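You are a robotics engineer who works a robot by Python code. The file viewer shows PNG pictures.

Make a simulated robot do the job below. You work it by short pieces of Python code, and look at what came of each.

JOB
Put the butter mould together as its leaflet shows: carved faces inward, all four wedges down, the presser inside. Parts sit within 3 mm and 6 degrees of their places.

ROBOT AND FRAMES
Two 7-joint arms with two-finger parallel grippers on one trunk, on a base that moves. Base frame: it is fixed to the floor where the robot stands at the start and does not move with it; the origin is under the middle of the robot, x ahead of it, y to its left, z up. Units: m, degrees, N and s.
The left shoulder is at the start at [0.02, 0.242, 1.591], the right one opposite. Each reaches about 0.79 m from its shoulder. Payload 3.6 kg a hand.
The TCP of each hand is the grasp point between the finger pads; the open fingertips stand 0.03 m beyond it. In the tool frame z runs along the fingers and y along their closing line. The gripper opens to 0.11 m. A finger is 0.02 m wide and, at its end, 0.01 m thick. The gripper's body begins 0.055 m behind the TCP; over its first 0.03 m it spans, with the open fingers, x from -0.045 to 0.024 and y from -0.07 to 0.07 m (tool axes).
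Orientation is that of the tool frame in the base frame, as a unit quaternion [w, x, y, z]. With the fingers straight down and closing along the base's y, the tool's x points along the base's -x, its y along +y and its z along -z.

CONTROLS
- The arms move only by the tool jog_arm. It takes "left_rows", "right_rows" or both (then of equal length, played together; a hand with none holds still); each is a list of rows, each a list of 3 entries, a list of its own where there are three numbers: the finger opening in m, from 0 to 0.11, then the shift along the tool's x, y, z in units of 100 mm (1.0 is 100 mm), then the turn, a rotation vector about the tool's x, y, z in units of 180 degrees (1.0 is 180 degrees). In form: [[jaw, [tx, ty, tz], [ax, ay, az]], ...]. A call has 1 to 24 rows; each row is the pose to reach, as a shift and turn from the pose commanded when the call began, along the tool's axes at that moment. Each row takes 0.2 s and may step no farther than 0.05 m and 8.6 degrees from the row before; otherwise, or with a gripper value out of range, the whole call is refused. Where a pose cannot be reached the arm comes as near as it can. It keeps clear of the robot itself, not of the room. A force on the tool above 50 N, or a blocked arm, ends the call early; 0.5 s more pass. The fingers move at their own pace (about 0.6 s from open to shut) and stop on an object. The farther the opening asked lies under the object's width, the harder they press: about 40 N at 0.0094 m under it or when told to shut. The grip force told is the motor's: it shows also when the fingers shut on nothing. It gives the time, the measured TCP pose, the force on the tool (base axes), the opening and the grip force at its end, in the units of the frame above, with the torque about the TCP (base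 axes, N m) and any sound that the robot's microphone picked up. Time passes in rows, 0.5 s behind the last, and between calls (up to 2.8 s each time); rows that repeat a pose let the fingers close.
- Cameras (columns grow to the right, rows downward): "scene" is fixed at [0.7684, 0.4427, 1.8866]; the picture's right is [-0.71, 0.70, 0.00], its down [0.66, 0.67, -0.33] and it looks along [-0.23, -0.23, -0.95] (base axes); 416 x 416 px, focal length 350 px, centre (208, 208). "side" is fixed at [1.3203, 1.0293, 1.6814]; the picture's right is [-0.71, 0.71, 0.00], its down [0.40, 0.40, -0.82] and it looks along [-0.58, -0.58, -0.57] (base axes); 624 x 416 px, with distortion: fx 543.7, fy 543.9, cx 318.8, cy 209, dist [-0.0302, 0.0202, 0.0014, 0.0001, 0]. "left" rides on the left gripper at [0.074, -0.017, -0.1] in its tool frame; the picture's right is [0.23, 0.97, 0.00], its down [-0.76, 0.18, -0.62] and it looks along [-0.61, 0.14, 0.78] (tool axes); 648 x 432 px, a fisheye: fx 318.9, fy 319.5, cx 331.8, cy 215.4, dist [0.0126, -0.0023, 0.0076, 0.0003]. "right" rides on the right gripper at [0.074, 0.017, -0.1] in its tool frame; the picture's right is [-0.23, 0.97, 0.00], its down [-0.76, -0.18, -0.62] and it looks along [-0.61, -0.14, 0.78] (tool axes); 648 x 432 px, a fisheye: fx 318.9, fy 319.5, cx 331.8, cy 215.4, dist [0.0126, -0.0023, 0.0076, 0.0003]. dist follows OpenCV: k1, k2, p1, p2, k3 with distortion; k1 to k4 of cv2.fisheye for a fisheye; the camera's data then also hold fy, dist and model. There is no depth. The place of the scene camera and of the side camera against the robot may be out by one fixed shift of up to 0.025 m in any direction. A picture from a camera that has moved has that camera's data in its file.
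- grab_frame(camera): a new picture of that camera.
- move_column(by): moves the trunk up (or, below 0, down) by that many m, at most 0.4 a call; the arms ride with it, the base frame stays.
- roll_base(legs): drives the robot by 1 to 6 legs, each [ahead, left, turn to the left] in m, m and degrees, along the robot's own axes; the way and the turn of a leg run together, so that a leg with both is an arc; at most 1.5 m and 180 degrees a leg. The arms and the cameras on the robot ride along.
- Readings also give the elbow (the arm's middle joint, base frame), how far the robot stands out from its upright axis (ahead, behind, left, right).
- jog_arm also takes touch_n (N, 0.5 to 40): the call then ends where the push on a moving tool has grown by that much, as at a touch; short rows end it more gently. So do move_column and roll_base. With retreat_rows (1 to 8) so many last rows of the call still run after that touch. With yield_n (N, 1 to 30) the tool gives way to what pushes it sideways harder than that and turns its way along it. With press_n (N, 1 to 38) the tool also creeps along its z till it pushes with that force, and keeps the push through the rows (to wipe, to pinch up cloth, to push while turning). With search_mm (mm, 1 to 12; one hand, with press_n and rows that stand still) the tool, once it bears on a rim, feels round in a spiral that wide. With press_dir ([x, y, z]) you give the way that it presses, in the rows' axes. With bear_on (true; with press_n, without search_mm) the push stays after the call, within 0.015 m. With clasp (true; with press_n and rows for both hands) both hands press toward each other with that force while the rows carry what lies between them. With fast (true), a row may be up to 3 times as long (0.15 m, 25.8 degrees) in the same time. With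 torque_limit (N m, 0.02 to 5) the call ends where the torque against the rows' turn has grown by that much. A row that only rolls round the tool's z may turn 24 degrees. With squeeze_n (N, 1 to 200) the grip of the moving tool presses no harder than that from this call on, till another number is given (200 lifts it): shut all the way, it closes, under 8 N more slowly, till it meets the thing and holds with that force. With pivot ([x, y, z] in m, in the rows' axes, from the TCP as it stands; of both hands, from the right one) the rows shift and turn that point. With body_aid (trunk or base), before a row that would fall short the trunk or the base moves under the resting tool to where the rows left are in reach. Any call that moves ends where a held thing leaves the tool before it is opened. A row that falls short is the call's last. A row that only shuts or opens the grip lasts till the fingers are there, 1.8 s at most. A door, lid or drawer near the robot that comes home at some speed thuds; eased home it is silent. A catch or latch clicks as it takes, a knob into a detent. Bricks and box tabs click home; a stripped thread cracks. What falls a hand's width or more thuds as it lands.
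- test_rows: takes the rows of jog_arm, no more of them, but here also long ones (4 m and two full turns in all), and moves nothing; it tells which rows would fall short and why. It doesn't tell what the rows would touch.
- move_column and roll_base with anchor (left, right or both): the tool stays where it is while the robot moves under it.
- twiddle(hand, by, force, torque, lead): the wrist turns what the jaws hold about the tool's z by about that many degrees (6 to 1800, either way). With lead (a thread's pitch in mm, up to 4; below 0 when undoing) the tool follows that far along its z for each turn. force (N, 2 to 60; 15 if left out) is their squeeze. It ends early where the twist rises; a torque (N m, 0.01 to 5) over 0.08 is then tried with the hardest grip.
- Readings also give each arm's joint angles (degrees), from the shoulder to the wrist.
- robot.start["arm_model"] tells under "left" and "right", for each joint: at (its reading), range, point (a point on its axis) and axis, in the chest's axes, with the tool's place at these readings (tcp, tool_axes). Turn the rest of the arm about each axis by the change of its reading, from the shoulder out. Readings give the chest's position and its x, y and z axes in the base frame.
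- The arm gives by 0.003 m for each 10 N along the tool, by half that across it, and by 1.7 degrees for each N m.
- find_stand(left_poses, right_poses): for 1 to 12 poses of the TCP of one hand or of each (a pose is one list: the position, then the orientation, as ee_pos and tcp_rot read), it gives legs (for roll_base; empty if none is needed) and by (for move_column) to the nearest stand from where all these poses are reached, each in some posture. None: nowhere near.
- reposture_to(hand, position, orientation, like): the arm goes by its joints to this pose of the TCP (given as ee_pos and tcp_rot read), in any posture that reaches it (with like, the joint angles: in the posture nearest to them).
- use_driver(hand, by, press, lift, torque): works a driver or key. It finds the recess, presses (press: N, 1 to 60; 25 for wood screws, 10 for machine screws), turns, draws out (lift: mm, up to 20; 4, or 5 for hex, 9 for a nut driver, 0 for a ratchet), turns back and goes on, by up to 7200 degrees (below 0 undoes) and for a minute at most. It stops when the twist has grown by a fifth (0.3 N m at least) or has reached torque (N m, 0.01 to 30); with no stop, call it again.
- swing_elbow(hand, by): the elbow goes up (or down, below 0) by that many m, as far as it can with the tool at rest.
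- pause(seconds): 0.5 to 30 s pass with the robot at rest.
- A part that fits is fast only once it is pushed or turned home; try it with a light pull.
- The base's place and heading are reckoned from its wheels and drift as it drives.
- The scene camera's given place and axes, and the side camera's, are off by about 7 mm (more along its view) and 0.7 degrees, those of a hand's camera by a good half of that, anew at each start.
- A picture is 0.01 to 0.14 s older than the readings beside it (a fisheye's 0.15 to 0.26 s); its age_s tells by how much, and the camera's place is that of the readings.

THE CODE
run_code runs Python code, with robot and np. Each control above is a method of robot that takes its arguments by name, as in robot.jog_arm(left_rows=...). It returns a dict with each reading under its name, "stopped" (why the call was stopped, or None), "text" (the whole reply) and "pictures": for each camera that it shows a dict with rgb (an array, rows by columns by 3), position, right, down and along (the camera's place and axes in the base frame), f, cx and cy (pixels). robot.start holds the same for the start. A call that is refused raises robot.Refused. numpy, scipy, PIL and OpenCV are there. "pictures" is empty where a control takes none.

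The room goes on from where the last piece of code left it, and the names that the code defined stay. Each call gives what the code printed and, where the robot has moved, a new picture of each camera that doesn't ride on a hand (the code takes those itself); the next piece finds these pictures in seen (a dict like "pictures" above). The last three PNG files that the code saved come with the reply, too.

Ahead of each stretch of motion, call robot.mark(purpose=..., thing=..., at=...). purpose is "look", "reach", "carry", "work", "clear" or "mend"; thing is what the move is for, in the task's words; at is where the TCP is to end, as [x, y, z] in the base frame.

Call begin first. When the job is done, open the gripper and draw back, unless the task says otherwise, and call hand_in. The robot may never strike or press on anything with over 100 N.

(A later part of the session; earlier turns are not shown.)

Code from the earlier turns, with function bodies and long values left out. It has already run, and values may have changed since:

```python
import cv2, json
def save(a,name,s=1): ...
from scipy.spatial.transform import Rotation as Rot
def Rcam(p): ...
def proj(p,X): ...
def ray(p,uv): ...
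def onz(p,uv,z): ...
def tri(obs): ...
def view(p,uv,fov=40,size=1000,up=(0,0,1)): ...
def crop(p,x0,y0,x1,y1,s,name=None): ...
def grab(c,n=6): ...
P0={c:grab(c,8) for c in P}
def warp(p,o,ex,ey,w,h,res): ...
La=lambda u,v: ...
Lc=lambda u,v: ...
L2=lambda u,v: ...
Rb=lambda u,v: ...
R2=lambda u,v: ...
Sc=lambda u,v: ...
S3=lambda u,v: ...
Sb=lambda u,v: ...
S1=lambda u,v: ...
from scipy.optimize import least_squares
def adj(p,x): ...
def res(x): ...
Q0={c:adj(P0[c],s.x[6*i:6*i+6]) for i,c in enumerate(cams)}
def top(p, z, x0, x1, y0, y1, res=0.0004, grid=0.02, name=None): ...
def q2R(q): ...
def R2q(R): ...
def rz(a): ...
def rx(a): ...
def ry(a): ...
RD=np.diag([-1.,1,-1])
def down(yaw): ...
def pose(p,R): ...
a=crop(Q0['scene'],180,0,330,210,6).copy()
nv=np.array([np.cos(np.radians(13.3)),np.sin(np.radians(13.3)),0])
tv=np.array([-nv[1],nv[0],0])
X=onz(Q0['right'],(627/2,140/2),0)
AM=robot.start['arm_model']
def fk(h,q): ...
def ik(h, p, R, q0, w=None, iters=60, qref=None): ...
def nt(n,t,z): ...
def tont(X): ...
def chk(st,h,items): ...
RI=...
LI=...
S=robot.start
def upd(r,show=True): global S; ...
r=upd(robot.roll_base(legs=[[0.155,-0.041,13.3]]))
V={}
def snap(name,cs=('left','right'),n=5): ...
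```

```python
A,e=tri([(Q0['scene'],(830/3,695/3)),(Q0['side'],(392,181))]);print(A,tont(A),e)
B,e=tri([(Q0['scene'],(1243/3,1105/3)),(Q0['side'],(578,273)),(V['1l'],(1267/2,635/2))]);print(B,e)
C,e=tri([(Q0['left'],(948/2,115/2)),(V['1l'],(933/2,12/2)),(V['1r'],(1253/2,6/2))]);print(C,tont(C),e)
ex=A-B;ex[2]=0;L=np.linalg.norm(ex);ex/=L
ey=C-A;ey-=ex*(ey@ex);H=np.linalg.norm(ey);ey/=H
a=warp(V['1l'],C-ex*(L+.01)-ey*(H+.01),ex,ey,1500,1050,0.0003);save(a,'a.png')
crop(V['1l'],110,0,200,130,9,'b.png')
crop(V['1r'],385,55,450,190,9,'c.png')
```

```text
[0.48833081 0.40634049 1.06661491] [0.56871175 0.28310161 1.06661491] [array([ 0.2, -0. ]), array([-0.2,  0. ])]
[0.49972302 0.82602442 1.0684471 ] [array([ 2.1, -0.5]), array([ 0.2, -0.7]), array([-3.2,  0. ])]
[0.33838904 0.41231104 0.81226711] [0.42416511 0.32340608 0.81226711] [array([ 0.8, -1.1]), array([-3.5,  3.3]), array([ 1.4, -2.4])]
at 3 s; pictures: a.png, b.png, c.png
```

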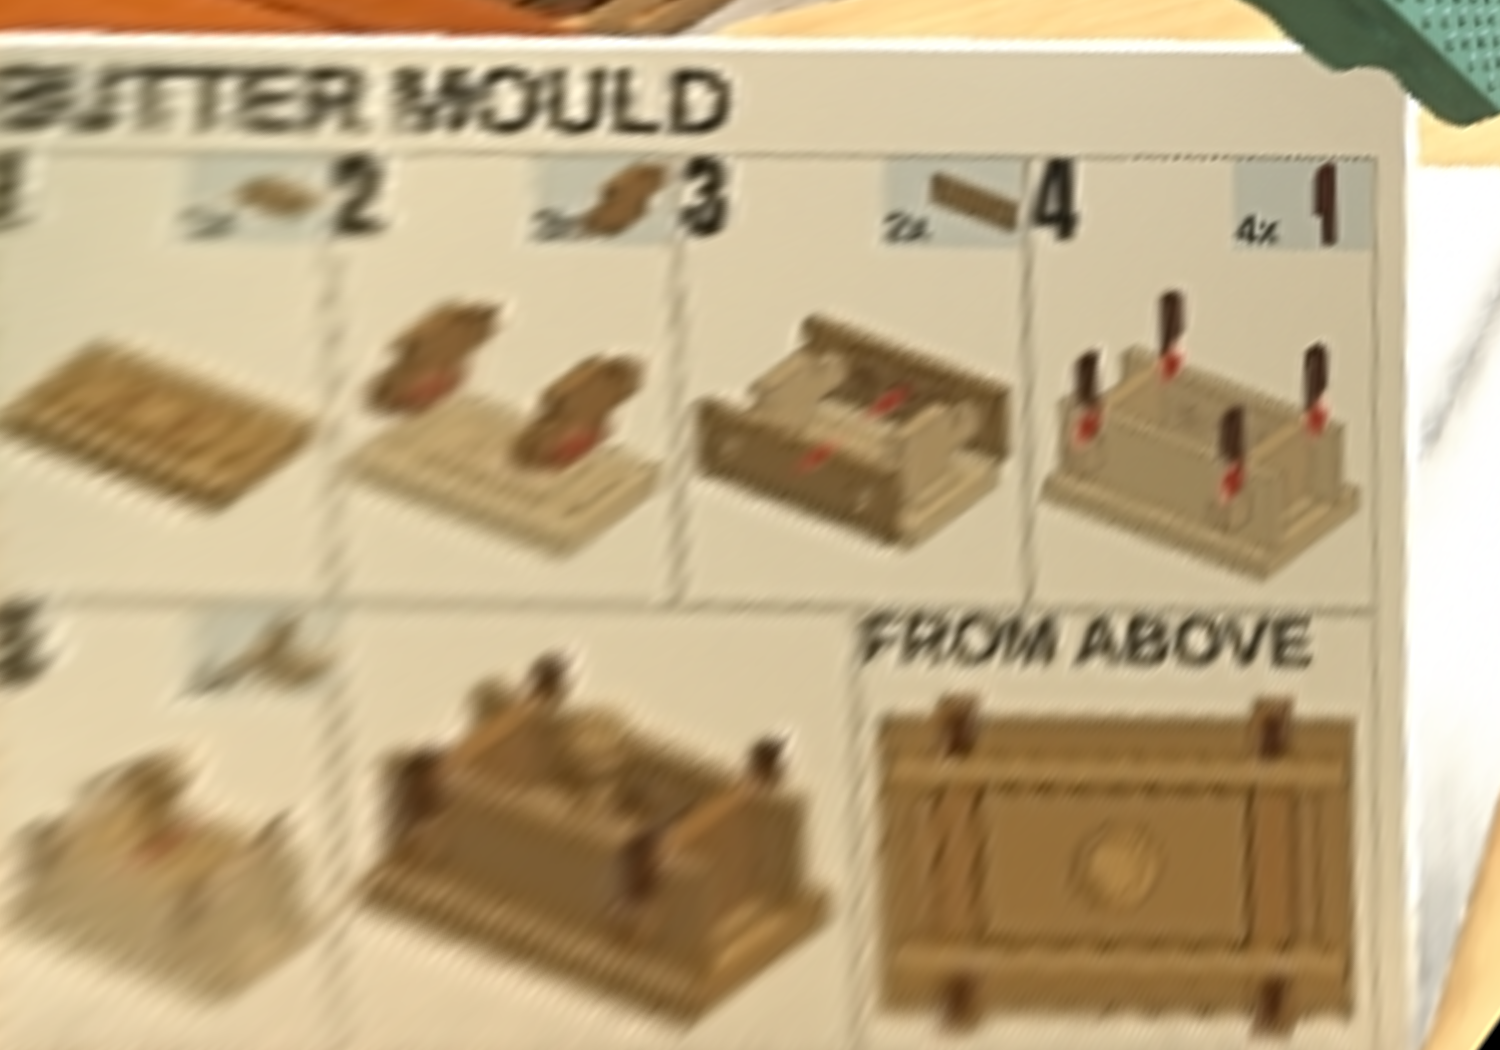

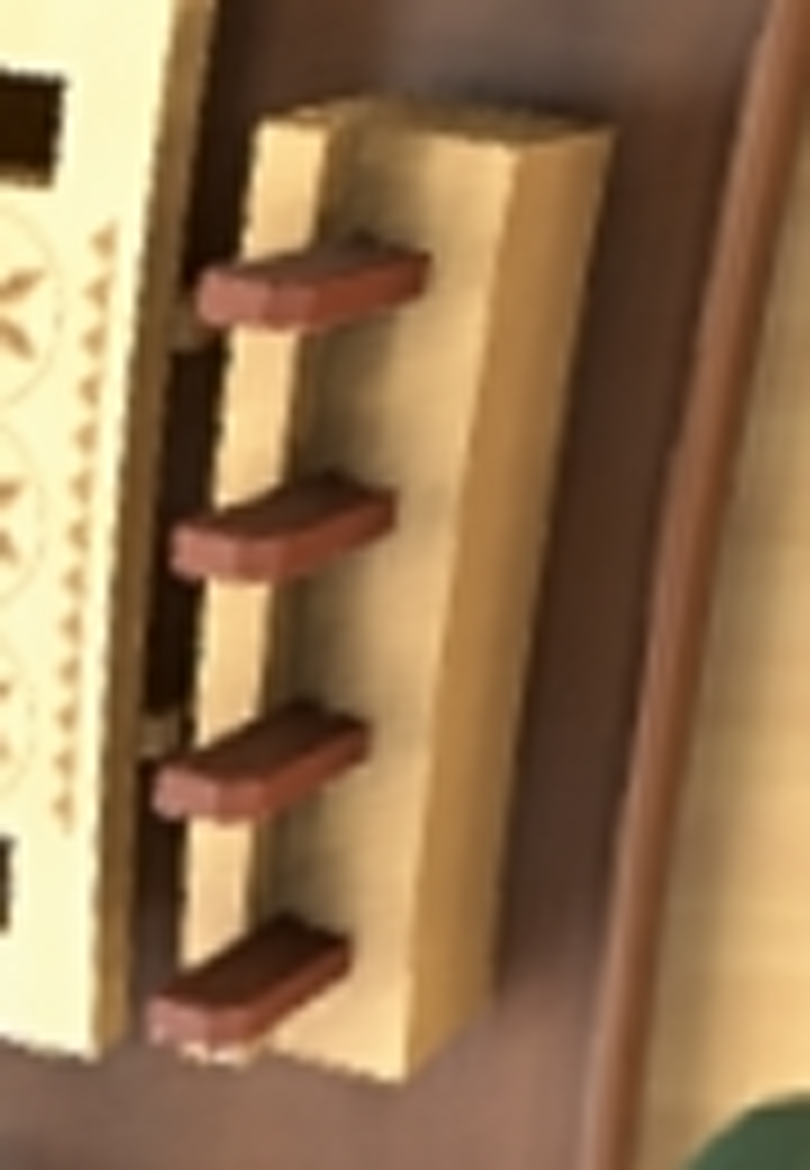

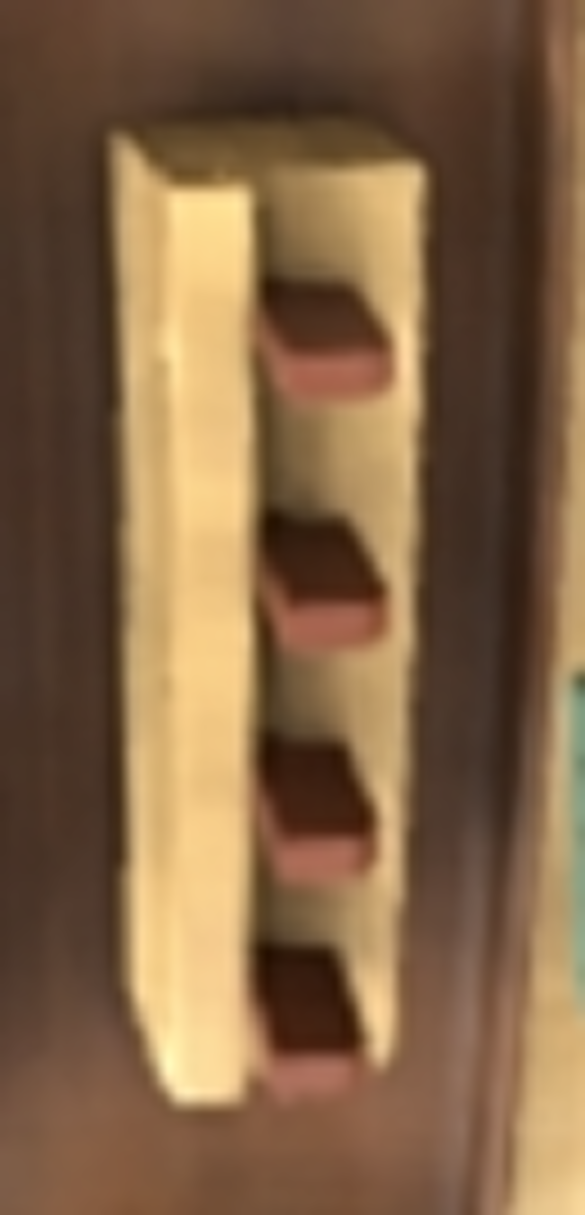

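```python
robot.mark(purpose='reach',thing='end board',at=[0.505,-0.038,0.96])
r=upd(robot.move_column(by=-0.17))
snap('2')
save(V['2l']['rgb'],'l.png',2);save(V['2r']['rgb'],'r.png',2)
```

```text
t 5.6 stopped: None
left [0.4832, 0.2979, 0.9594] [0.0, -0.121, 0.993, 0.0] F [0.1, 1.4, -0.5] T [-0.02, -0.01, -0.02] w 0.1104 g 0.1 q [10.1, -0.7, -0.8, 93.3, 45.4, -128.3, 46.6] el [0.251 0.178 1.119]
right [0.5064, -0.0392, 0.9599] [0.0, -0.12, 0.993, 0.001] F [0.1, -1.1, 0.0] T [0.0, 0.01, -0.01] w 0.1099 g 0.1 q [5.9, 0.3, -27.0, 99.2, 49.6, -130.0, 74.5] el [ 0.229 -0.288  1.112]
chest [0.1638, -0.0212, 1.4209] [0.1563, -0.0187, 13.5] []
at 6 s; pictures: scene, side, l.png, r.png
```

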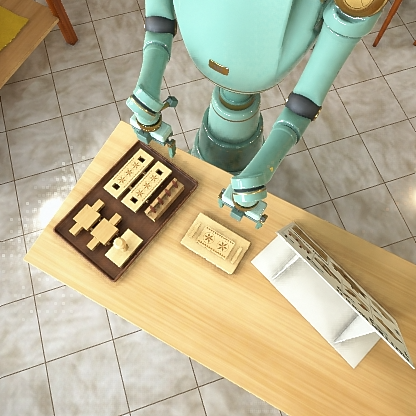

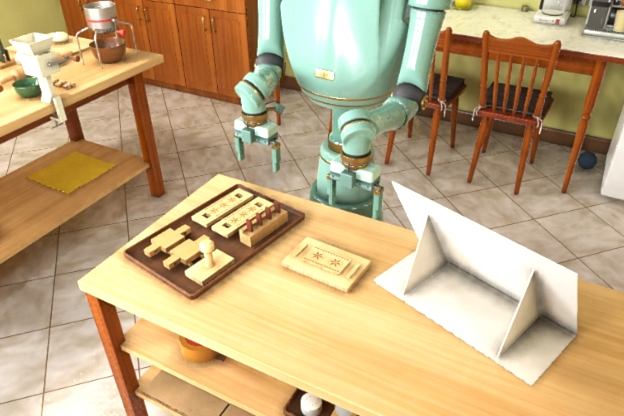

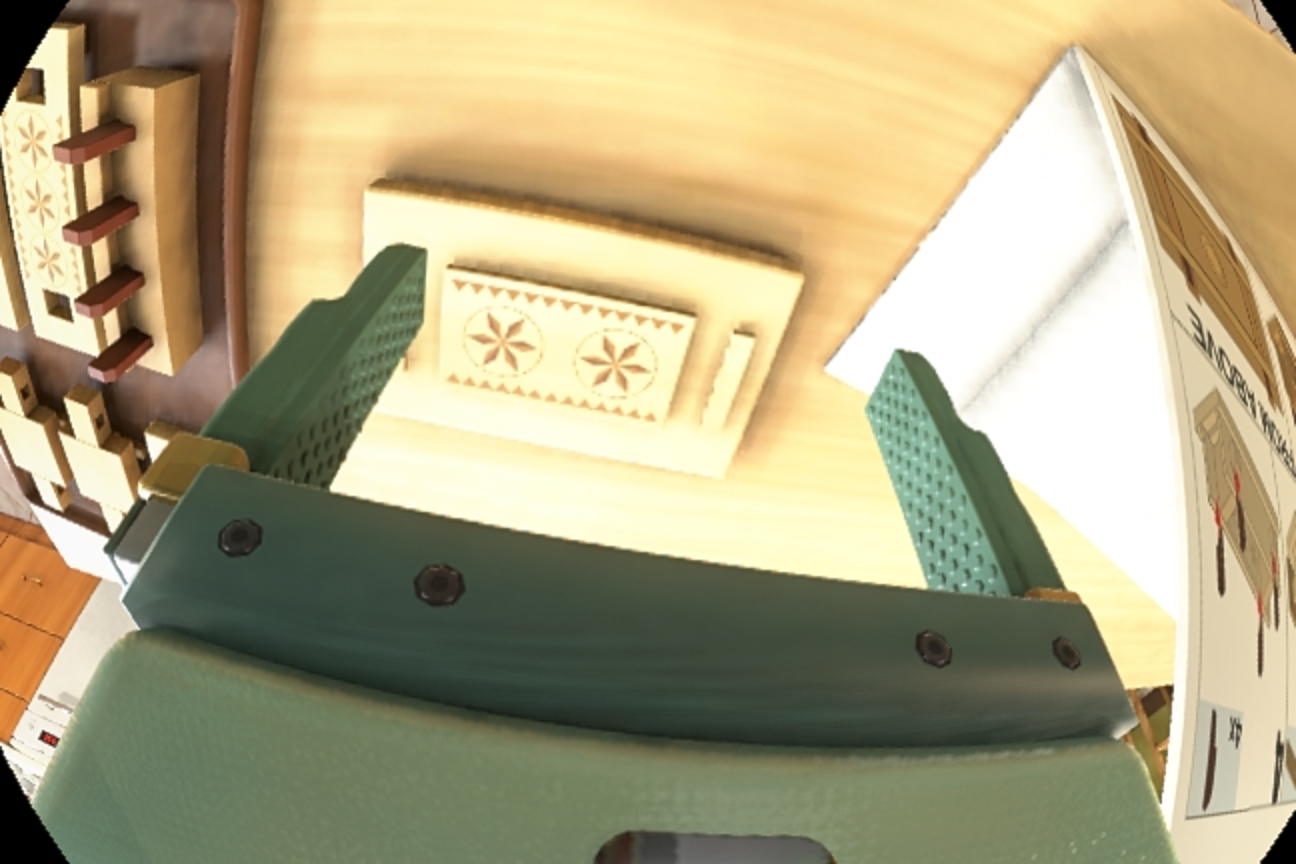

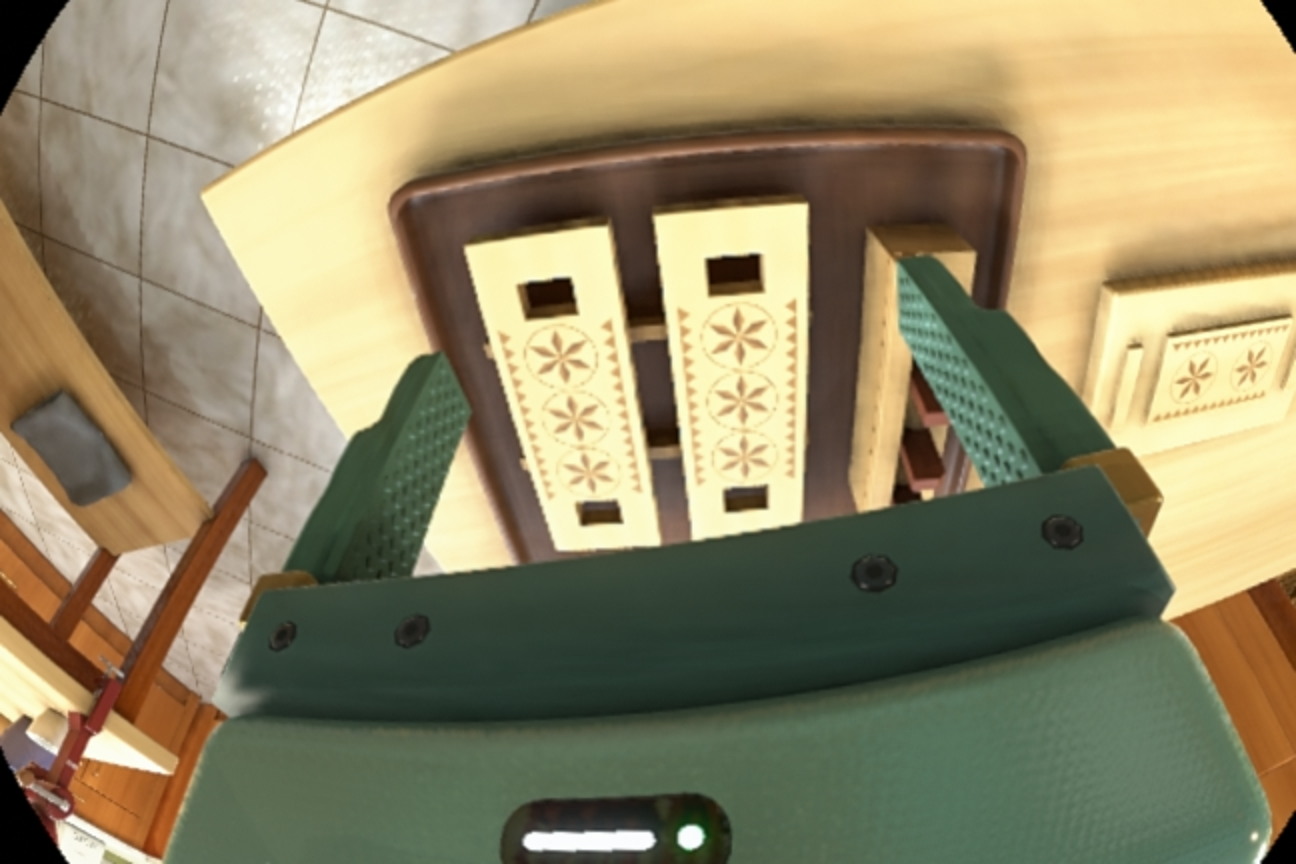

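```python
from scipy.interpolate import CubicSpline
def cur(h): return np.array(S[h+'_ee_pos'],float),q2R(S[h+'_tcp_rot'])
JAW={'left':0.11,'right':0.11}
def path(h,wps,N=400,blend=0.03):
    # wps: list of (p,R[,jaw]); polyline with rounded corners
    p0,R0=cur(h);ps=[p0]+[np.array(w[0],float) for w in wps];Rs=[R0]+[w[1] for w in wps]
    js=[JAW[h]]
    for w in wps: js.append(w[2] if len(w)>2 else js[-1])
    from scipy.spatial.transform import Slerp
    d=[max(np.linalg.norm(ps[i+1]-ps[i]),Rot.from_matrix(Rs[i].T@Rs[i+1]).magnitude()*0.05/np.radians(8.6),1e-5) for i in range(len(wps))]
    s=np.r_[0,np.cumsum(d)];u=np.linspace(0,s[-1],N)
    Pp=np.array([np.interp(u,s,np.array(ps)[:,k]) for k in range(3)]).T
    Q=Slerp(s,Rot.from_matrix(Rs))(u).as_quat()
    for i in range(1,N):
        if Q[i]@Q[i-1]<0:Q[i]*=-1
    if len(wps)>1 and blend>0:
        k=int(min(blend,0.9*min(d[0],d[-1]))/s[-1]*N)
        if k>0:
            def sm(A):
                B=np.r_[2*A[0]-A[k:0:-1],A,2*A[-1]-A[-2:-k-2:-1]];w=np.ones(2*k+1)/(2*k+1)
                return np.array([np.convolve(B[:,j],w,'valid') for j in range(A.shape[1])]).T
            Pp=sm(Pp);Q=sm(Q)
    return s[-1],Pp,Q,np.interp(u,s,js),p0,R0
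def mkrows(pt,n,ease=True):
    L,Pp,Q,J,p0,R0=pt;rows=[]
    f=np.arange(1,n+1)/n
    if ease and n>=4:
        v=np.minimum(1,np.minimum((np.arange(n)+1)/2.0,(n-np.arange(n))/2.5));f=np.cumsum(v)/v.sum()
    for fi in f:
        x=fi*(len(Pp)-1);i=min(int(x),len(Pp)-2);a=x-i
        p=Pp[i]*(1-a)+Pp[i+1]*a;R=Rot.from_quat(Q[i]*(1-a)+Q[i+1]*a).as_matrix()
        rows.append([float(np.clip(J[i]*(1-a)+J[i+1]*a,0,0.11)),(R0.T@(p-p0)*10).tolist(),(Rot.from_matrix(R0.T@R).as_rotvec()/np.pi).tolist()])
    return rows
def plan(left=None,right=None,step=0.035,n=None,ease=True,blend=0.03):
    pts={h:path(h,w,blend=blend) for h,w in(('left',left),('right',right)) if w}
    if n is None:
        m=max(p[0] for p in pts.values())/step
        n=int(min(24,max(1,np.ceil(m+(1.3 if m>2.5 and ease else 0)))))
    return {h+'_rows':mkrows(p,n,ease) for h,p in pts.items()}
def go(left=None,right=None,step=0.035,n=None,ease=True,test=False,show=True,blend=0.03,hold=0,**kw):
    rows=plan(left,right,step,n,ease,blend)
    if test:
        print(len(list(rows.values())[0]),robot.test_rows(**rows)['text']);return
    for k in rows: rows[k]=rows[k]+[rows[k][-1]]*hold
    r=robot.jog_arm(**rows,**kw)
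    for k,v in rows.items(): JAW[k[:-5]]=v[-1][0]
    return upd(r,show)
def grip(h,w,n=1,**kw):
    r=robot.jog_arm(**{h+'_rows':[[w,[0,0,0],[0,0,0]]]*n},**kw);JAW[h]=w;return upd(r)
RE=rz(7.5)@ry(-25)@RD
print(RE[:,2])
Lw=[(nt(0.62,0.11,0.97),down(13.3),0.05)];Rw=[(nt(0.655,-0.225,0.935),RE,0.05)]
go(Lw,Rw,test=True)
```

```text
[ 0.4190027   0.05516275 -0.90630779]
7 every row is in reach
at 6 s; pictures: scene, side
```

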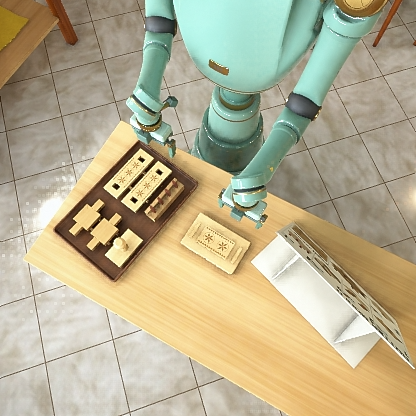

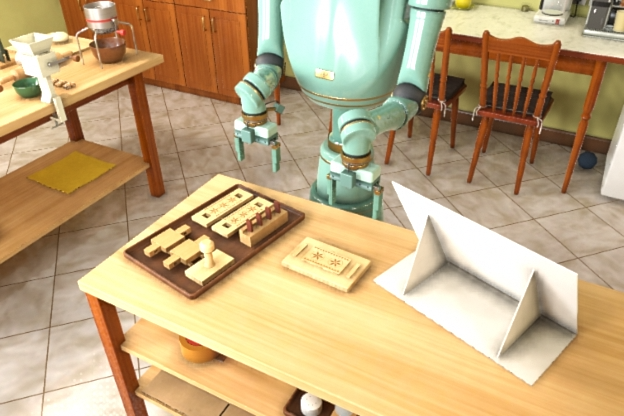

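```python
Lw=[(nt(0.62,0.11,0.97),down(13.3),0.04)];Rw=[(nt(0.675,-0.232,0.975),RE,0.045)]
robot.mark(purpose='reach',thing='end board',at=Rw[0][0].tolist())
go(Lw,Rw)
snap('3')
save(V['3l']['rgb'],'l.png',2);save(V['3r']['rgb'],'r.png',2)
```

```text
t 7.8 stopped: None
left [0.5768, 0.252, 0.9691] [-0.002, -0.113, 0.994, 0.002] F [-0.2, -0.7, -0.5] T [0.0, -0.04, 0.01] w 0.0401 g 0.1 q [26.7, -5.4, -7.2, 71.1, 39.2, -120.3, 48.9] el [0.332 0.154 1.152]
right [0.7111, -0.0693, 0.9751] [0.215, -0.066, 0.974, 0.014] F [0.2, -0.4, 0.9] T [-0.01, -0.02, 0.0] w 0.0451 g 0.0 q [26.2, 10.8, -29.8, 77.5, 33.3, -87.9, 59.2] el [ 0.333 -0.342  1.15 ]
chest [0.1645, -0.0214, 1.4202] [0.1563, -0.0187, 13.5] []
at 8 s; pictures: scene, side, l.png, r.png
```

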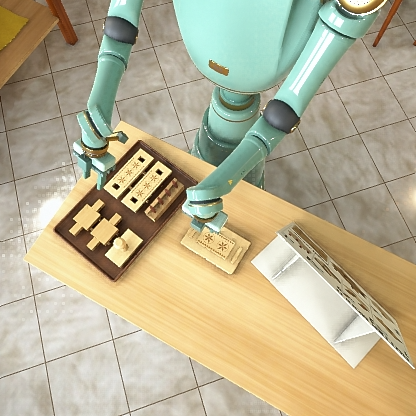

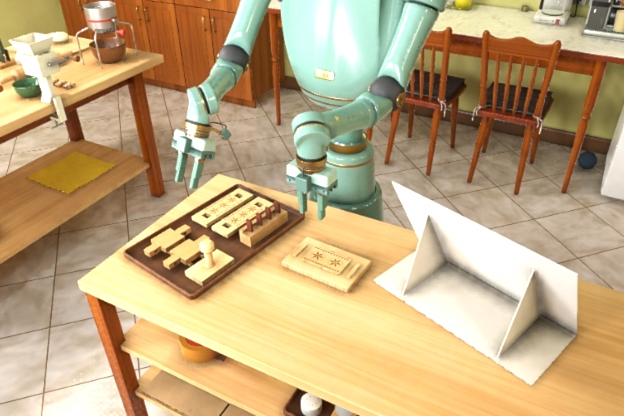

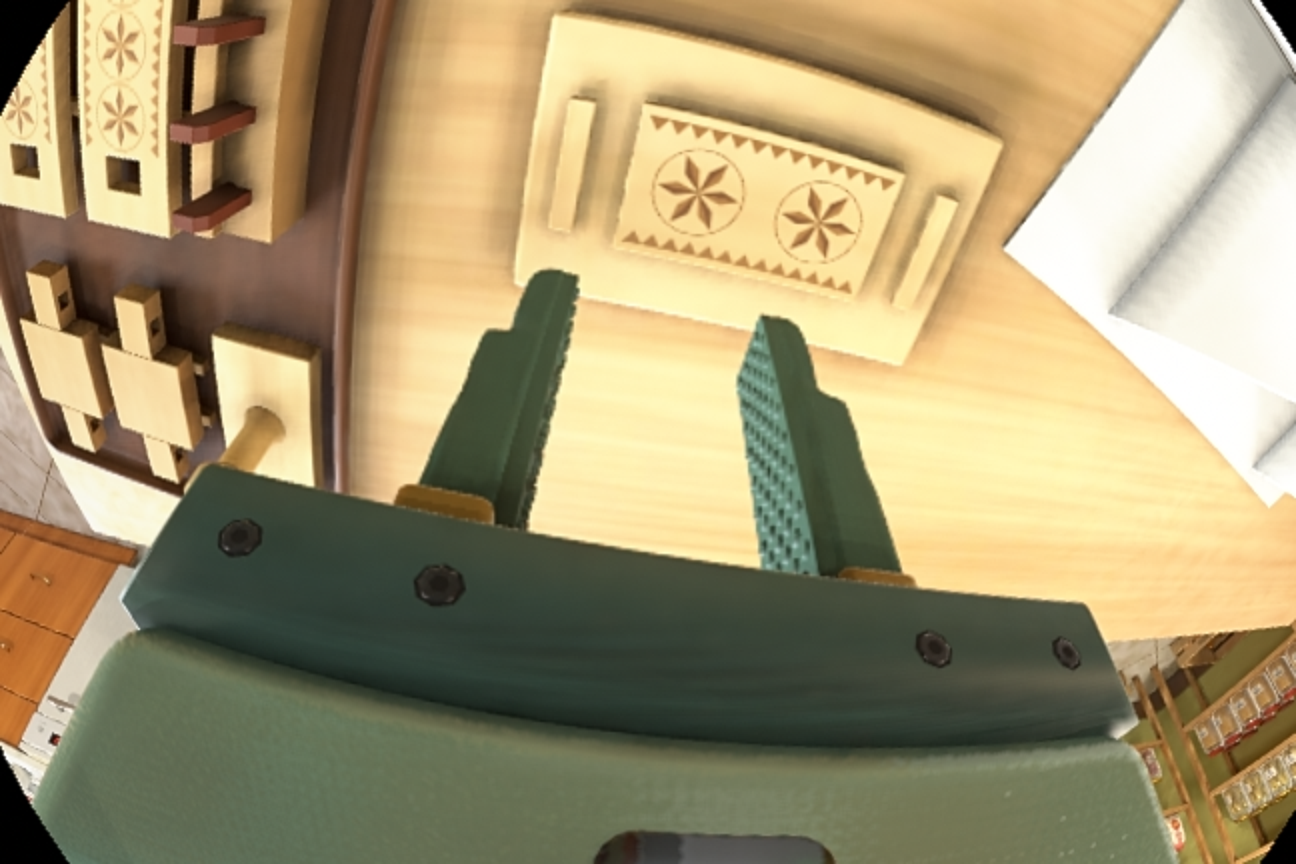

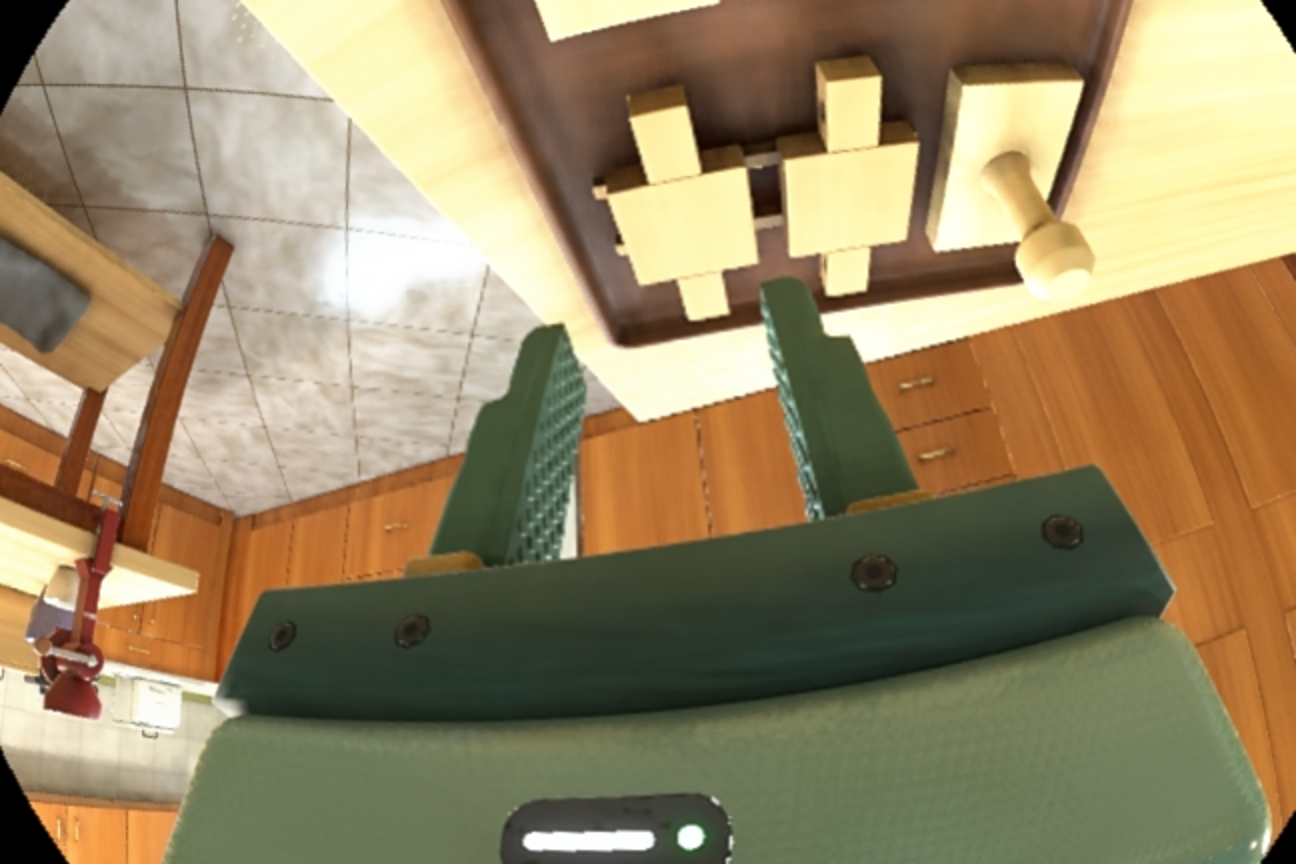

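```python
# nominal mounts
MN={}
for h,k in(('left','l'),('right','r')):
    Rs=[];ts=[]
    for i in '123':
        p=V[i+k];Rs.append(p['Rt'].T@Rcam(p));ts.append(p['Rt'].T@(p['position']-p['tcp']))
    print(h,np.round(ts,4),[Rot.from_matrix(R@Rs[0].T).as_rotvec(degrees=True).round(2) for R in Rs])
    MN[h]=(np.mean(ts,0),Rot.from_matrix(Rs).mean().as_matrix())
PT={
'1l':dict(b_nr=(472,108),b_nl=(756,163),b_fl=(709,318),b_fr=(456,266),ros1=(560,209),ros2=(634,225),A_fr=(113,207),A_fl=(162,217),B_fr=(183,223),B_fl=(241,235),A_r1=(137,61),A_r2=(135,103),A_r3=(135,145),B_r1=(215,67),B_r2=(212,111),B_r3=(210,156)),
'1r':dict(b_nr=(976,183),b_nl=(1180,171),b_fl=(1162,300),ros1=(1062,253),ros2=(1113,246),A_nr=(537,146),A_nl=(630,132),A_fr=(585,382),A_fl=(662,376),B_nr=(657,125),B_nl=(753,118),B_fr=(685,370),B_fl=(765,364),A_r1=(595,221),A_r2=(603,268),A_r3=(611,312),B_r1=(712,206),B_r2=(716,254),B_r3=(720,299),E1_nr=(600,458),E1_nl=(675,452),E1_fl=(679,506),E1_fr=(611,512),E2_nr=(691,450),E2_nl=(765,442),E2_fl=(764,499),E2_fr=(697,504)),
'2l':dict(b_nr=(364,191),b_nl=(804,276),b_fl=(723,477),ros1=(503,342),ros2=(615,363),B_r1=(31,141),B_r2=(39,202),B_r3=(49,261)),
'2r':dict(A_nr=(465,246),A_nl=(607,224),B_nr=(652,214),B_nl=(808,201),B_fl=(803,521),A_fr=(556,549),A_r1=(561,357),A_r2=(576,417),A_r3=(589,471),B_r1=(739,335),B_r2=(742,400),B_r3=(744,455),b_nr=(1110,294),ros1=(1193,378),ros2=(1251,367)),
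'3l':dict(b_nr=(554,14),b_nl=(1003,143),b_fl=(902,365),b_fr=(513,281),ros1=(699,192),ros2=(819,222),B_r2=(120,44),B_r3=(121,118),A_r3=(20,108),E1_nr=(21,320),E1_nl=(82,339),E1_fl=(101,418),E2_nr=(101,346),E2_nl=(178,368),E2_fl=(192,452)),
'3r':dict(A_fr=(552,41),E1_nr=(607,194),E1_nl=(746,166),E1_fl=(758,264),E1_fr=(641,286),E2_nr=(782,159),E2_nl=(918,141),E2_fl=(907,239),E2_fr=(790,256))}
FT={'left':[(0.1104,1,-1,(426,250)),(0.1104,-1,-1,(424,318)),(0.1104,1,1,(895,349)),(0.1104,-1,1,(866,408)),(0.0401,1,-1,(578,276)),(0.0401,1,1,(763,315)),(0.0401,-1,1,(737,381))],
'right':[(0.1099,1,-1,(442,352)),(0.1099,-1,-1,(470,411)),(0.1099,1,1,(896,262)),(0.1099,-1,1,(899,330)),(0.0451,1,-1,(563,323)),(0.0451,-1,-1,(585,378)),(0.0451,1,1,(761,285))]}
HE={'left':np.zeros(6),'right':np.zeros(6)}
def toolpose(p):
    t,R=MN[p['hand']];Rt=Rcam(p)@R.T;return p['position']-Rt@t,Rt
def cal(p,he=None,dx=None,tool=False):
    if 'hand' not in p: return p
    if he is None: he=HE[p['hand']]
    t,R=MN[p['hand']]
    T,Rt=(np.zeros(3),np.eye(3)) if tool else toolpose(p)
    if dx is not None: T=T+dx[:3];Rt=cv2.Rodrigues(dx[3:])[0]@Rt
    q=dict(p);q['position']=T+Rt@(t+he[:3]);q['right'],q['down'],q['along']=(Rt@cv2.Rodrigues(he[3:])[0]@R).T
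    return q
def pointBA(useF=True):
    vs=list(PT);nm=sorted({n for v in PT for n in PT[v]})
    X0=np.array([tri([(V[v],np.array(PT[v][n])/2) for v in vs if n in PT[v]])[0] for n in nm])
    def res(x):
        he={'left':x[:6],'right':x[6:12]};fg=x[12:15];dv=x[15:15+6*len(vs)].reshape(-1,6);X=x[15+6*len(vs):].reshape(-1,3);r=[]
        for v,d in zip(vs,dv):
            q=cal(V[v],he[V[v]['hand']],d);ns=list(PT[v])
            r.append(((proj(q,X[[nm.index(n) for n in ns]])-np.array([PT[v][n] for n in ns])/2)/0.5).ravel())
            r.append(d/np.array([.0004]*3+[.001]*3))
        for h in he:
            r.append(he[h]/np.array([.003]*3+[.005]*3))
            if useF:
                q=cal(V['1'+h[0]],he[h],tool=True)
                r.append(((proj(q,[[sx*(0.01+fg[0]),sy*(w/2+fg[1]),0.03+fg[2]] for w,sx,sy,uv in FT[h]])-np.array([f[3] for f in FT[h]])/2)/0.7).ravel())
        r.append(fg/0.001)
        z=lambda L:np.array([X[nm.index(n),2] for n in L])
        for L in (['b_nr','b_nl','b_fl','b_fr'],[n for n in nm if n[:2] in('A_','B_')],[n for n in nm if n[0]=='E']): r.append((z(L)-z(L).mean())/0.0003)
        return np.concatenate(r)
    s=least_squares(res,np.r_[np.zeros(15+6*len(vs)),X0.ravel()],loss='soft_l1',x_scale=0.001)
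    print('he',s.x[:12].reshape(2,6).round(4),'fg',s.x[12:15].round(4),'rms',np.sqrt(np.mean(s.fun**2)))
    print(s.x[15:15+6*len(vs)].reshape(-1,6).round(4))
    return s,dict(zip(nm,s.x[15+6*len(vs):].reshape(-1,3)))
s,XP=pointBA(False);print({n:XP[n].round(4) for n in('ros1','E1_nr','A_r2')})
s,XP=pointBA(True);HE={'left':s.x[:6].copy(),'right':s.x[6:12].copy()}
for n in XP: print(n,XP[n].round(4))
```

```text
left [[ 0.0737 -0.0167 -0.1011]
 [ 0.0745 -0.0151 -0.1004]
 [ 0.0729 -0.0165 -0.101 ]] [array([0., 0., 0.]), array([-0.12,  0.08, -0.06]), array([-0.08,  0.03, -0.24])]
right [[ 0.0738  0.0163 -0.101 ]
 [ 0.0743  0.0182 -0.1014]
 [ 0.0755  0.0184 -0.1012]] [array([0., 0., 0.]), array([-0.06,  0.07,  0.02]), array([-0.07, -0.04, -0.03])]
he [[-0.0033  0.0013  0.0024 -0.0002 -0.0119 -0.0085]
 [-0.0017 -0.0008  0.0004  0.0031 -0.0039 -0.0135]] fg [ 0. -0.  0.] rms 0.9565292598224517
[[ 0.0003  0.0004 -0.0002  0.0015 -0.0001  0.0008]
 [ 0.0002  0.0002 -0.0001  0.0003 -0.0001  0.0001]
 [-0.0006 -0.      0.0004 -0.0007  0.      0.0002]
 [-0.0005 -0.0001 -0.     -0.0002  0.      0.0003]
 [ 0.0001 -0.0003 -0.0001 -0.0002 -0.0001 -0.0008]
 [ 0.0001 -0.0001  0.0001 -0.0001 -0.     -0.0002]]
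{'ros1': array([0.5773, 0.2697, 0.8198]), 'E1_nr': array([ 0.7866, -0.0846,  0.8269]), 'A_r2': array([ 0.6151, -0.0776,  0.8226])}
he [[-0.0015 -0.0003  0.0035  0.0004 -0.012  -0.0062]
 [ 0.0003 -0.0015  0.0001  0.0039 -0.0018 -0.0104]] fg [-0.0008  0.0009  0.    ] rms 0.9951821857856231
[[ 0.0003  0.0004 -0.0003  0.0018 -0.0001  0.0009]
 [ 0.0003  0.0005 -0.0002  0.0003 -0.0001  0.0004]
 [-0.0004  0.      0.0005 -0.0006 -0.      0.0001]
 [-0.0007 -0.0001 -0.0001 -0.0002  0.0001  0.0002]
 [ 0.     -0.0002  0.     -0.0003 -0.     -0.0007]
 [ 0.0001 -0.0007  0.0002 -0.0003 -0.0001 -0.0003]]
A_fl [ 0.7011 -0.0384  0.8224]
A_fr [ 0.7089 -0.0969  0.8223]
A_nl [ 0.5168 -0.0618  0.8223]
A_nr [ 0.5252 -0.1209  0.8223]
A_r1 [ 0.5791 -0.0841  0.8223]
A_r2 [ 0.6127 -0.0795  0.8223]
A_r3 [ 0.6471 -0.0749  0.8222]
B_fl [0.6877 0.0413 0.8223]
B_fr [ 0.6975 -0.0191  0.8223]
B_nl [0.5043 0.0161 0.8223]
B_nr [ 0.5123 -0.0444  0.8223]
B_r1 [ 0.5662 -0.0065  0.8224]
B_r2 [ 0.6001 -0.0021  0.8224]
B_r3 [0.6347 0.0027 0.8222]
E1_fl [ 0.8386 -0.0194  0.8268]
E1_fr [ 0.848  -0.0784  0.8267]
E1_nl [ 0.7754 -0.027   0.8267]
E1_nr [ 0.7838 -0.0866  0.8266]
E2_fl [0.8282 0.0572 0.8268]
E2_fr [ 0.8358 -0.0029  0.8267]
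E2_nl [0.7647 0.0485 0.8266]
E2_nr [ 0.7733 -0.0115  0.8266]
b_fl [0.6066 0.3996 0.8114]
b_fr [0.6502 0.2134 0.8113]
b_nl [0.4904 0.3707 0.8114]
b_nr [0.5361 0.1855 0.8112]
ros1 [0.5755 0.2672 0.8198]
ros2 [0.5632 0.3166 0.8201]
at 8 s; pictures: none, as the robot has not moved
```

```python
for i in range(2):
  for h in('left','right'):
    r=robot.grab_frame(camera=h);p=r['pictures'][h]
    print(h,S[h+'_ee_pos'],r.get(h+'_ee_pos'),r.get(h+'_tcp_rot'),p['position'],p['right'],p['along'])
    if h+'_ee_pos' in r: print(q2R(r[h+'_tcp_rot']).T@(p['position']-r[h+'_ee_pos']))
print(r['text'])
for h in('left','right'):
    p=P0[h];print(RD.T@(p['position']-robot.start[h+'_ee_pos']), (RD.T@Rcam(p)).T.round(4))
    print(MN[h][1].T.round(4))
import os;print(os.listdir('.'))
```

```text
left [0.5768, 0.252, 0.9691] None None [0.5099 0.2192 1.0703] [-0.4419  0.897   0.004 ] [ 0.5562  0.2775 -0.7834]
right [0.7111, -0.0693, 0.9751] None None [ 0.5986 -0.066   1.0351] [0.0735 0.9928 0.0938] [ 0.8911 -0.0231 -0.4532]
left [0.5768, 0.252, 0.9691] None None [0.5099 0.2192 1.0703] [-0.4419  0.897   0.004 ] [ 0.5562  0.2775 -0.7834]
right [0.7111, -0.0693, 0.9751] None None [ 0.5986 -0.066   1.0351] [0.0735 0.9928 0.0938] [ 0.8911 -0.0231 -0.4532]
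taken
[ 0.0728 -0.0162 -0.1019] [[ 2.266e-01  9.740e-01  8.000e-04]
 [-7.622e-01  1.779e-01 -6.224e-01]
 [-6.064e-01  1.404e-01  7.827e-01]]
[[ 0.2269  0.9739  0.0013]
 [-0.7614  0.1782 -0.6233]
 [-0.6073  0.1404  0.782 ]]
[ 0.0741  0.0187 -0.1023] [[-2.260e-01  9.741e-01 -2.000e-04]
 [-7.620e-01 -1.770e-01 -6.229e-01]
 [-6.068e-01 -1.406e-01  7.823e-01]]
[[-0.2277  0.9737  0.0015]
 [-0.7617 -0.1772 -0.6232]
 [-0.6066 -0.143   0.782 ]]
['now.json', '.link', 'r.png', '.new', 'a.png', '.mark', 'c.png', 's.png', '.shown', 'l.png', 'printed.txt', 'pics', 'b.png']
at 8 s; pictures: none, as the robot has not moved
```

```python
from scipy.ndimage import map_coordinates, gaussian_filter
mm=1e-3
D=dict(bw=60,bl=95,bh=14,rw=32,rl=54,rh=7,c0=70,c1=78,cw=29,ch=7,
       sl=93,sh=30,st=12,mc=62.5,mw=8,mh=11.5, ew=32,eh=30,et=16,tl=69,th=11,tt=14,
       pw=31,pl=54,pt=12)
def bx(x0,x1,y0,y1,z0,z1): return np.array([[x0,y0,z0],[x1,y1,z1]],float)*mm
def bedges(b,skip=None):
    E=[]
    for a in range(3):
        o=[k for k in range(3) if k!=a]
        for i in(0,1):
            for j in(0,1):
                p=np.zeros(3);p[o[0]]=b[i,o[0]];p[o[1]]=b[j,o[1]];q=p.copy();p[a]=b[0,a];q[a]=b[1,a]
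                if skip=='bot' and a!=2 and j==0: continue
                E.append((p,q))
    return E
def model(kind,d):
    # local frames: base x=n,y=t,z up from plate top; side/end: x long, y height, z thickness (centre)
    if kind=='base':
        B=[bx(-d['bw'],d['bw'],-d['bl'],d['bl'],-d['bh'],0),bx(-d['rw'],d['rw'],-d['rl'],d['rl'],0,d['rh']),bx(-d['cw'],d['cw'],d['c0'],d['c1'],0,d['ch']),bx(-d['cw'],d['cw'],-d['c1'],-d['c0'],0,d['ch'])]
        E=sum([bedges(b) for b in B],[])
    if kind=='side':
        B=[bx(-d['sl'],d['sl'],-d['sh'],d['sh'],-d['st']/2,d['st']/2)];E=bedges(B[0])
        for s in(-1,1): E+=bedges(bx(s*d['mc']-d['mw'],s*d['mc']+d['mw'],-d['mh'],d['mh'],-d['st']/2,d['st']/2))
    if kind=='end':
        B=[bx(-d['ew'],d['ew'],-d['eh'],d['eh'],-d['et']/2,d['et']/2),bx(-d['tl'],d['tl'],-d['th'],d['th'],-d['tt']/2,d['tt']/2)];E=bedges(B[0])+bedges(B[1])
    if kind=='presser':
        B=[bx(-d['pl'],d['pl'],-d['pw'],d['pw'],0,d['pt'])];E=bedges(B[0]);B+=[bx(-11,11,-11,11,d['pt']+.5,55),bx(-18,18,-18,18,50,85)]
    if kind in XM: return XM[kind](d)
    return B,np.array(E)
XM={}
def gboxes(w):
    w=w/2/mm
    return [bx(-12,12,w-1.5,w+11,12,31.5),bx(-12,12,w-1.5,w+19,-60,14),bx(-12,12,-w-11,-w+1.5,12,31.5),bx(-12,12,-w-19,-w+1.5,-60,14),bx(-45,27,-72,72,-140,-53),bx(-15,15,-w-22,w+22,-60,-45)]
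def hit(o,X,b,eps=0.0006):
    d=X-o;L=np.linalg.norm(d,axis=1);d=d/L[:,None];d=np.where(np.abs(d)<1e-9,1e-9,d)
    t0=(b[0]+0.0001-o)/d;t1=(b[1]-0.0001-o)/d;a=np.minimum(t0,t1).max(1);c=np.maximum(t0,t1).min(1)
    return (a<c)&(a<L-eps*0.2)&(c>0)
OBJ={}
def opose(o,x=None):
    if x is None: return o['p'],o['R']
    return o['p']+x[:3],cv2.Rodrigues(np.array(x[3:6],float))[0]@o['R']
def visible(q,X,objs,grips):
    ok=np.ones(len(X),bool)
    for o in objs:
        for b in model(o['k'],D)[0]: ok&=~hit(o['R'].T@(q['position']-o['p']),(X-o['p'])@o['R'],b)
    for T,R,w in grips:
        for b in gboxes(w): ok&=~hit(R.T@(q['position']-T),(X-T)@R,b)
    return ok
def vgrips(p):
    g=[toolpose(p)+(p['w'],)] if 'hand' in p else []
    return g+p.get('others',[])
def samples(p,q,o,objs,sp=3.0):
    E=model(o['k'],D)[1];ei=[];al=[]
    for i,(a,b) in enumerate(E):
        uv=proj(q,[o['p']+o['R']@a,o['p']+o['R']@b]);L=np.linalg.norm(uv[1]-uv[0]);n=int(min(L,400)/sp)
        if n<1 or L<5: continue
        m=min(2/L,.4);al+=list(np.linspace(m,1-m,n));ei+=[i]*n
    ei=np.array(ei,int);al=np.array(al)
    if not len(ei): return ei,al,np.zeros((0,2)),np.zeros((0,2))
    Xl=E[ei,0]*(1-al[:,None])+E[ei,1]*al[:,None];X=Xl@o['R'].T+o['p'];dr=(E[ei,1]-E[ei,0])@o['R'].T
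    uv=proj(q,X);tg=proj(q,X+1e-3*dr)-uv;tg/=np.linalg.norm(tg,axis=1)[:,None]+1e-12
    H,W=p['rgb'].shape[:2]
    ok=visible(q,X,objs,vgrips(p))&(uv[:,0]>4)&(uv[:,0]<W-4)&(uv[:,1]>4)&(uv[:,1]<H-4)&(np.hypot(uv[:,0]-W/2,uv[:,1]-H/2)<355)
    return ei[ok],al[ok],uv[ok],np.c_[-tg[:,1],tg[:,0]][ok]
def measure(p,q,o,objs,rad=2.5,thr=5):
    ei,al,uv,nr=samples(p,q,o,objs)
    if not len(ei): return None
    if 'g' not in p: p['g']=gaussian_filter(p['rgb'].astype(float),(0.5,0.5,0))
    s=np.arange(-rad-.5,rad+.51,0.25);tg=np.c_[nr[:,1],-nr[:,0]];pr=0
    for k in(-1.2,0,1.2):
        c=uv[:,None]+s[None,:,None]*nr[:,None]+k*tg[:,None]-0.5
        pr=pr+np.stack([map_coordinates(p['g'][...,j],[c[...,1],c[...,0]],order=3,mode='nearest') for j in range(3)],-1)/3
    g=np.linalg.norm(pr[:,4:]-pr[:,:-4],axis=2)/1.73;sc=s[2:-2]
    pk=np.zeros_like(g,bool);pk[:,1:-1]=(g[:,1:-1]>=g[:,:-2])&(g[:,1:-1]>g[:,2:])
    scr=np.where(pk,np.minimum(g,40)*np.exp(-(sc/(rad*0.8))**2),0);k=np.clip(scr.argmax(1),1,len(sc)-2);i=np.arange(len(k))
    a,b,c=g[i,k-1],g[i,k],g[i,k+1];off=sc[k]+0.25*np.clip(0.5*(a-c)/(a-2*b+c-1e-9),-1,1)
    ok=(scr.max(1)>0)&(b>thr)
    return dict(ei=ei[ok],al=al[ok],uv=(uv+off[:,None]*nr)[ok],nr=nr[ok],w=np.minimum(b[ok]/20,1))
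DV={}
def camof(v): return cal(V[v],None,DV.get(v))
def show(v,objs,box=None,s=3,name='a.png',draw=True):
    p=V[v];q=camof(v);H,W=p['rgb'].shape[:2]
    x0,y0,x1,y1=box or(0,0,W,H);a=crop(p,x0,y0,x1,y1,s).copy()
    if draw:
      for o in objs:
        for u in samples(p,q,o,objs,sp=2.5)[2]: cv2.circle(a,tuple(((u-[x0,y0])*s).astype(int).tolist()),1,(0,60,255),-1)
    if name: save(a,name)
    return a
def fit(views,free,dims=(),he=False,dv=False,rads=(3,2,1.5),dvs=(.0004,.001),verbose=True,extra=None,thr=5):
    # views: {view:[object names]}, free: {name: dof indices}
    for rad in rads:
        M=[(v,n,measure(V[v],camof(v),OBJ[n],[OBJ[k] for k in ns],rad,thr)) for v,ns in views.items() for n in ns if n in free or he or dv]
        M=[m for m in M if m[2] is not None and len(m[2]['ei'])]
        idx={};k=0
        for n,f in free.items(): idx[n]=k;k+=len(f)
        kd=k;k+=len(dims);kh=k;k+=12*he;kv=k;vs=[v for v in views if dv is True or (dv and v in dv)];k+=6*len(vs)
        def un(x):
            d=dict(D)
            for i,n in enumerate(dims): d[n]=D[n]+x[kd+i]/mm
            po={}
            for n in {m[1] for m in M}|set(free):
                y=np.zeros(6)
                if n in free: y[list(free[n])]=x[idx[n]:idx[n]+len(free[n])]
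                po[n]=opose(OBJ[n],y)
            H={'left':HE['left']+x[kh:kh+6],'right':HE['right']+x[kh+6:kh+12]} if he else HE
            dd={v:DV.get(v,np.zeros(6))+(x[kv+6*vs.index(v):kv+6*vs.index(v)+6] if v in vs else 0) for v in views}
            return d,po,H,dd
        def res(x):
            d,po,H,dd=un(x);r=[];Q={v:cal(V[v],H.get(V[v].get('hand')),dd[v]) for v in views};EE={kk:model(kk,d)[1] for kk in {OBJ[m[1]]['k'] for m in M}}
            for v,n,m in M:
                E=EE[OBJ[n]['k']];Xl=E[m['ei'],0]*(1-m['al'][:,None])+E[m['ei'],1]*m['al'][:,None]
                e=((proj(Q[v],Xl@po[n][1].T+po[n][0])-m['uv'])*m['nr']).sum(1)/0.35
                r.append(np.sign(e)*np.sqrt(np.log1p(e*e))*m['w']*0.5)
            for v in vs: r.append(dd[v]/np.array([dvs[0]]*3+[dvs[1]]*3))
            if he:
                for h in H: r.append(H[h]/np.array([.003]*3+[.005]*3))
            r.append(x[:kh]/0.01)
            if extra: r.append(extra(d,po,H,dd))
            return np.concatenate(r)
        s=least_squares(res,np.zeros(k),x_scale=0.001,max_nfev=12)
        d,po,H,dd=un(s.x);D.update(d);HE.update(H);DV.update(dd)
        for n in free: OBJ[n]['p'],OBJ[n]['R']=po[n]
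    if verbose:
        sd=np.sqrt(np.diag(np.linalg.inv(s.jac.T@s.jac)))
        print('n',sum(len(m[2]['ei']) for m in M),'rms',np.sqrt(np.mean(s.fun**2)).round(3))
        for n in free: print(n,OBJ[n]['p'].round(4),'nt',tont(OBJ[n]['p']).round(4),'rpy',Rot.from_matrix(OBJ[n]['R']).as_euler('xyz',degrees=True).round(2),'sd',(sd[idx[n]:idx[n]+len(free[n])]*1e3).round(2))
        if dims: print({n:round(D[n],2) for n in dims})
        if he: print({h:HE[h].round(4) for h in HE})
        for v in vs: print(v,(DV[v]*1e3).round(2))
def cen(pre): return np.mean([XP[pre+k] for k in('_nr','_nl','_fl','_fr')],0)
OBJ['base']=dict(k='base',p=cen('b'),R=rz(13.6))
for n in'AB': OBJ[n]=dict(k='side',p=cen(n)-[0,0,.006],R=rz(7.6))
for n in('E1','E2'): OBJ[n]=dict(k='end',p=cen(n)-[0,0,.008],R=rz(7.6))
OBJ['P']=dict(k='presser',p=np.array([0.789,0.104,0.803]),R=rz(7.6))
OBJ['rack']=dict(k='rack',p=np.array([0.588,0.078,0.803]),R=rz(7.6))
XM['rack']=lambda d:([bx(-75,75,-18,18,0,68)],np.zeros((0,2,3)))
for i,v in enumerate(PT): DV[v]=s.x[15+6*i:21+6*i].copy()
ALL=list(OBJ.values())
show('3l',ALL,(0,0,520,260),3,'a.png');show('3r',ALL,(260,0,580,170),4,'b.png');show('2r',ALL,(200,80,648,290),3,'c.png')
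```

```text
at 8 s; pictures: a.png, b.png, c.png
```

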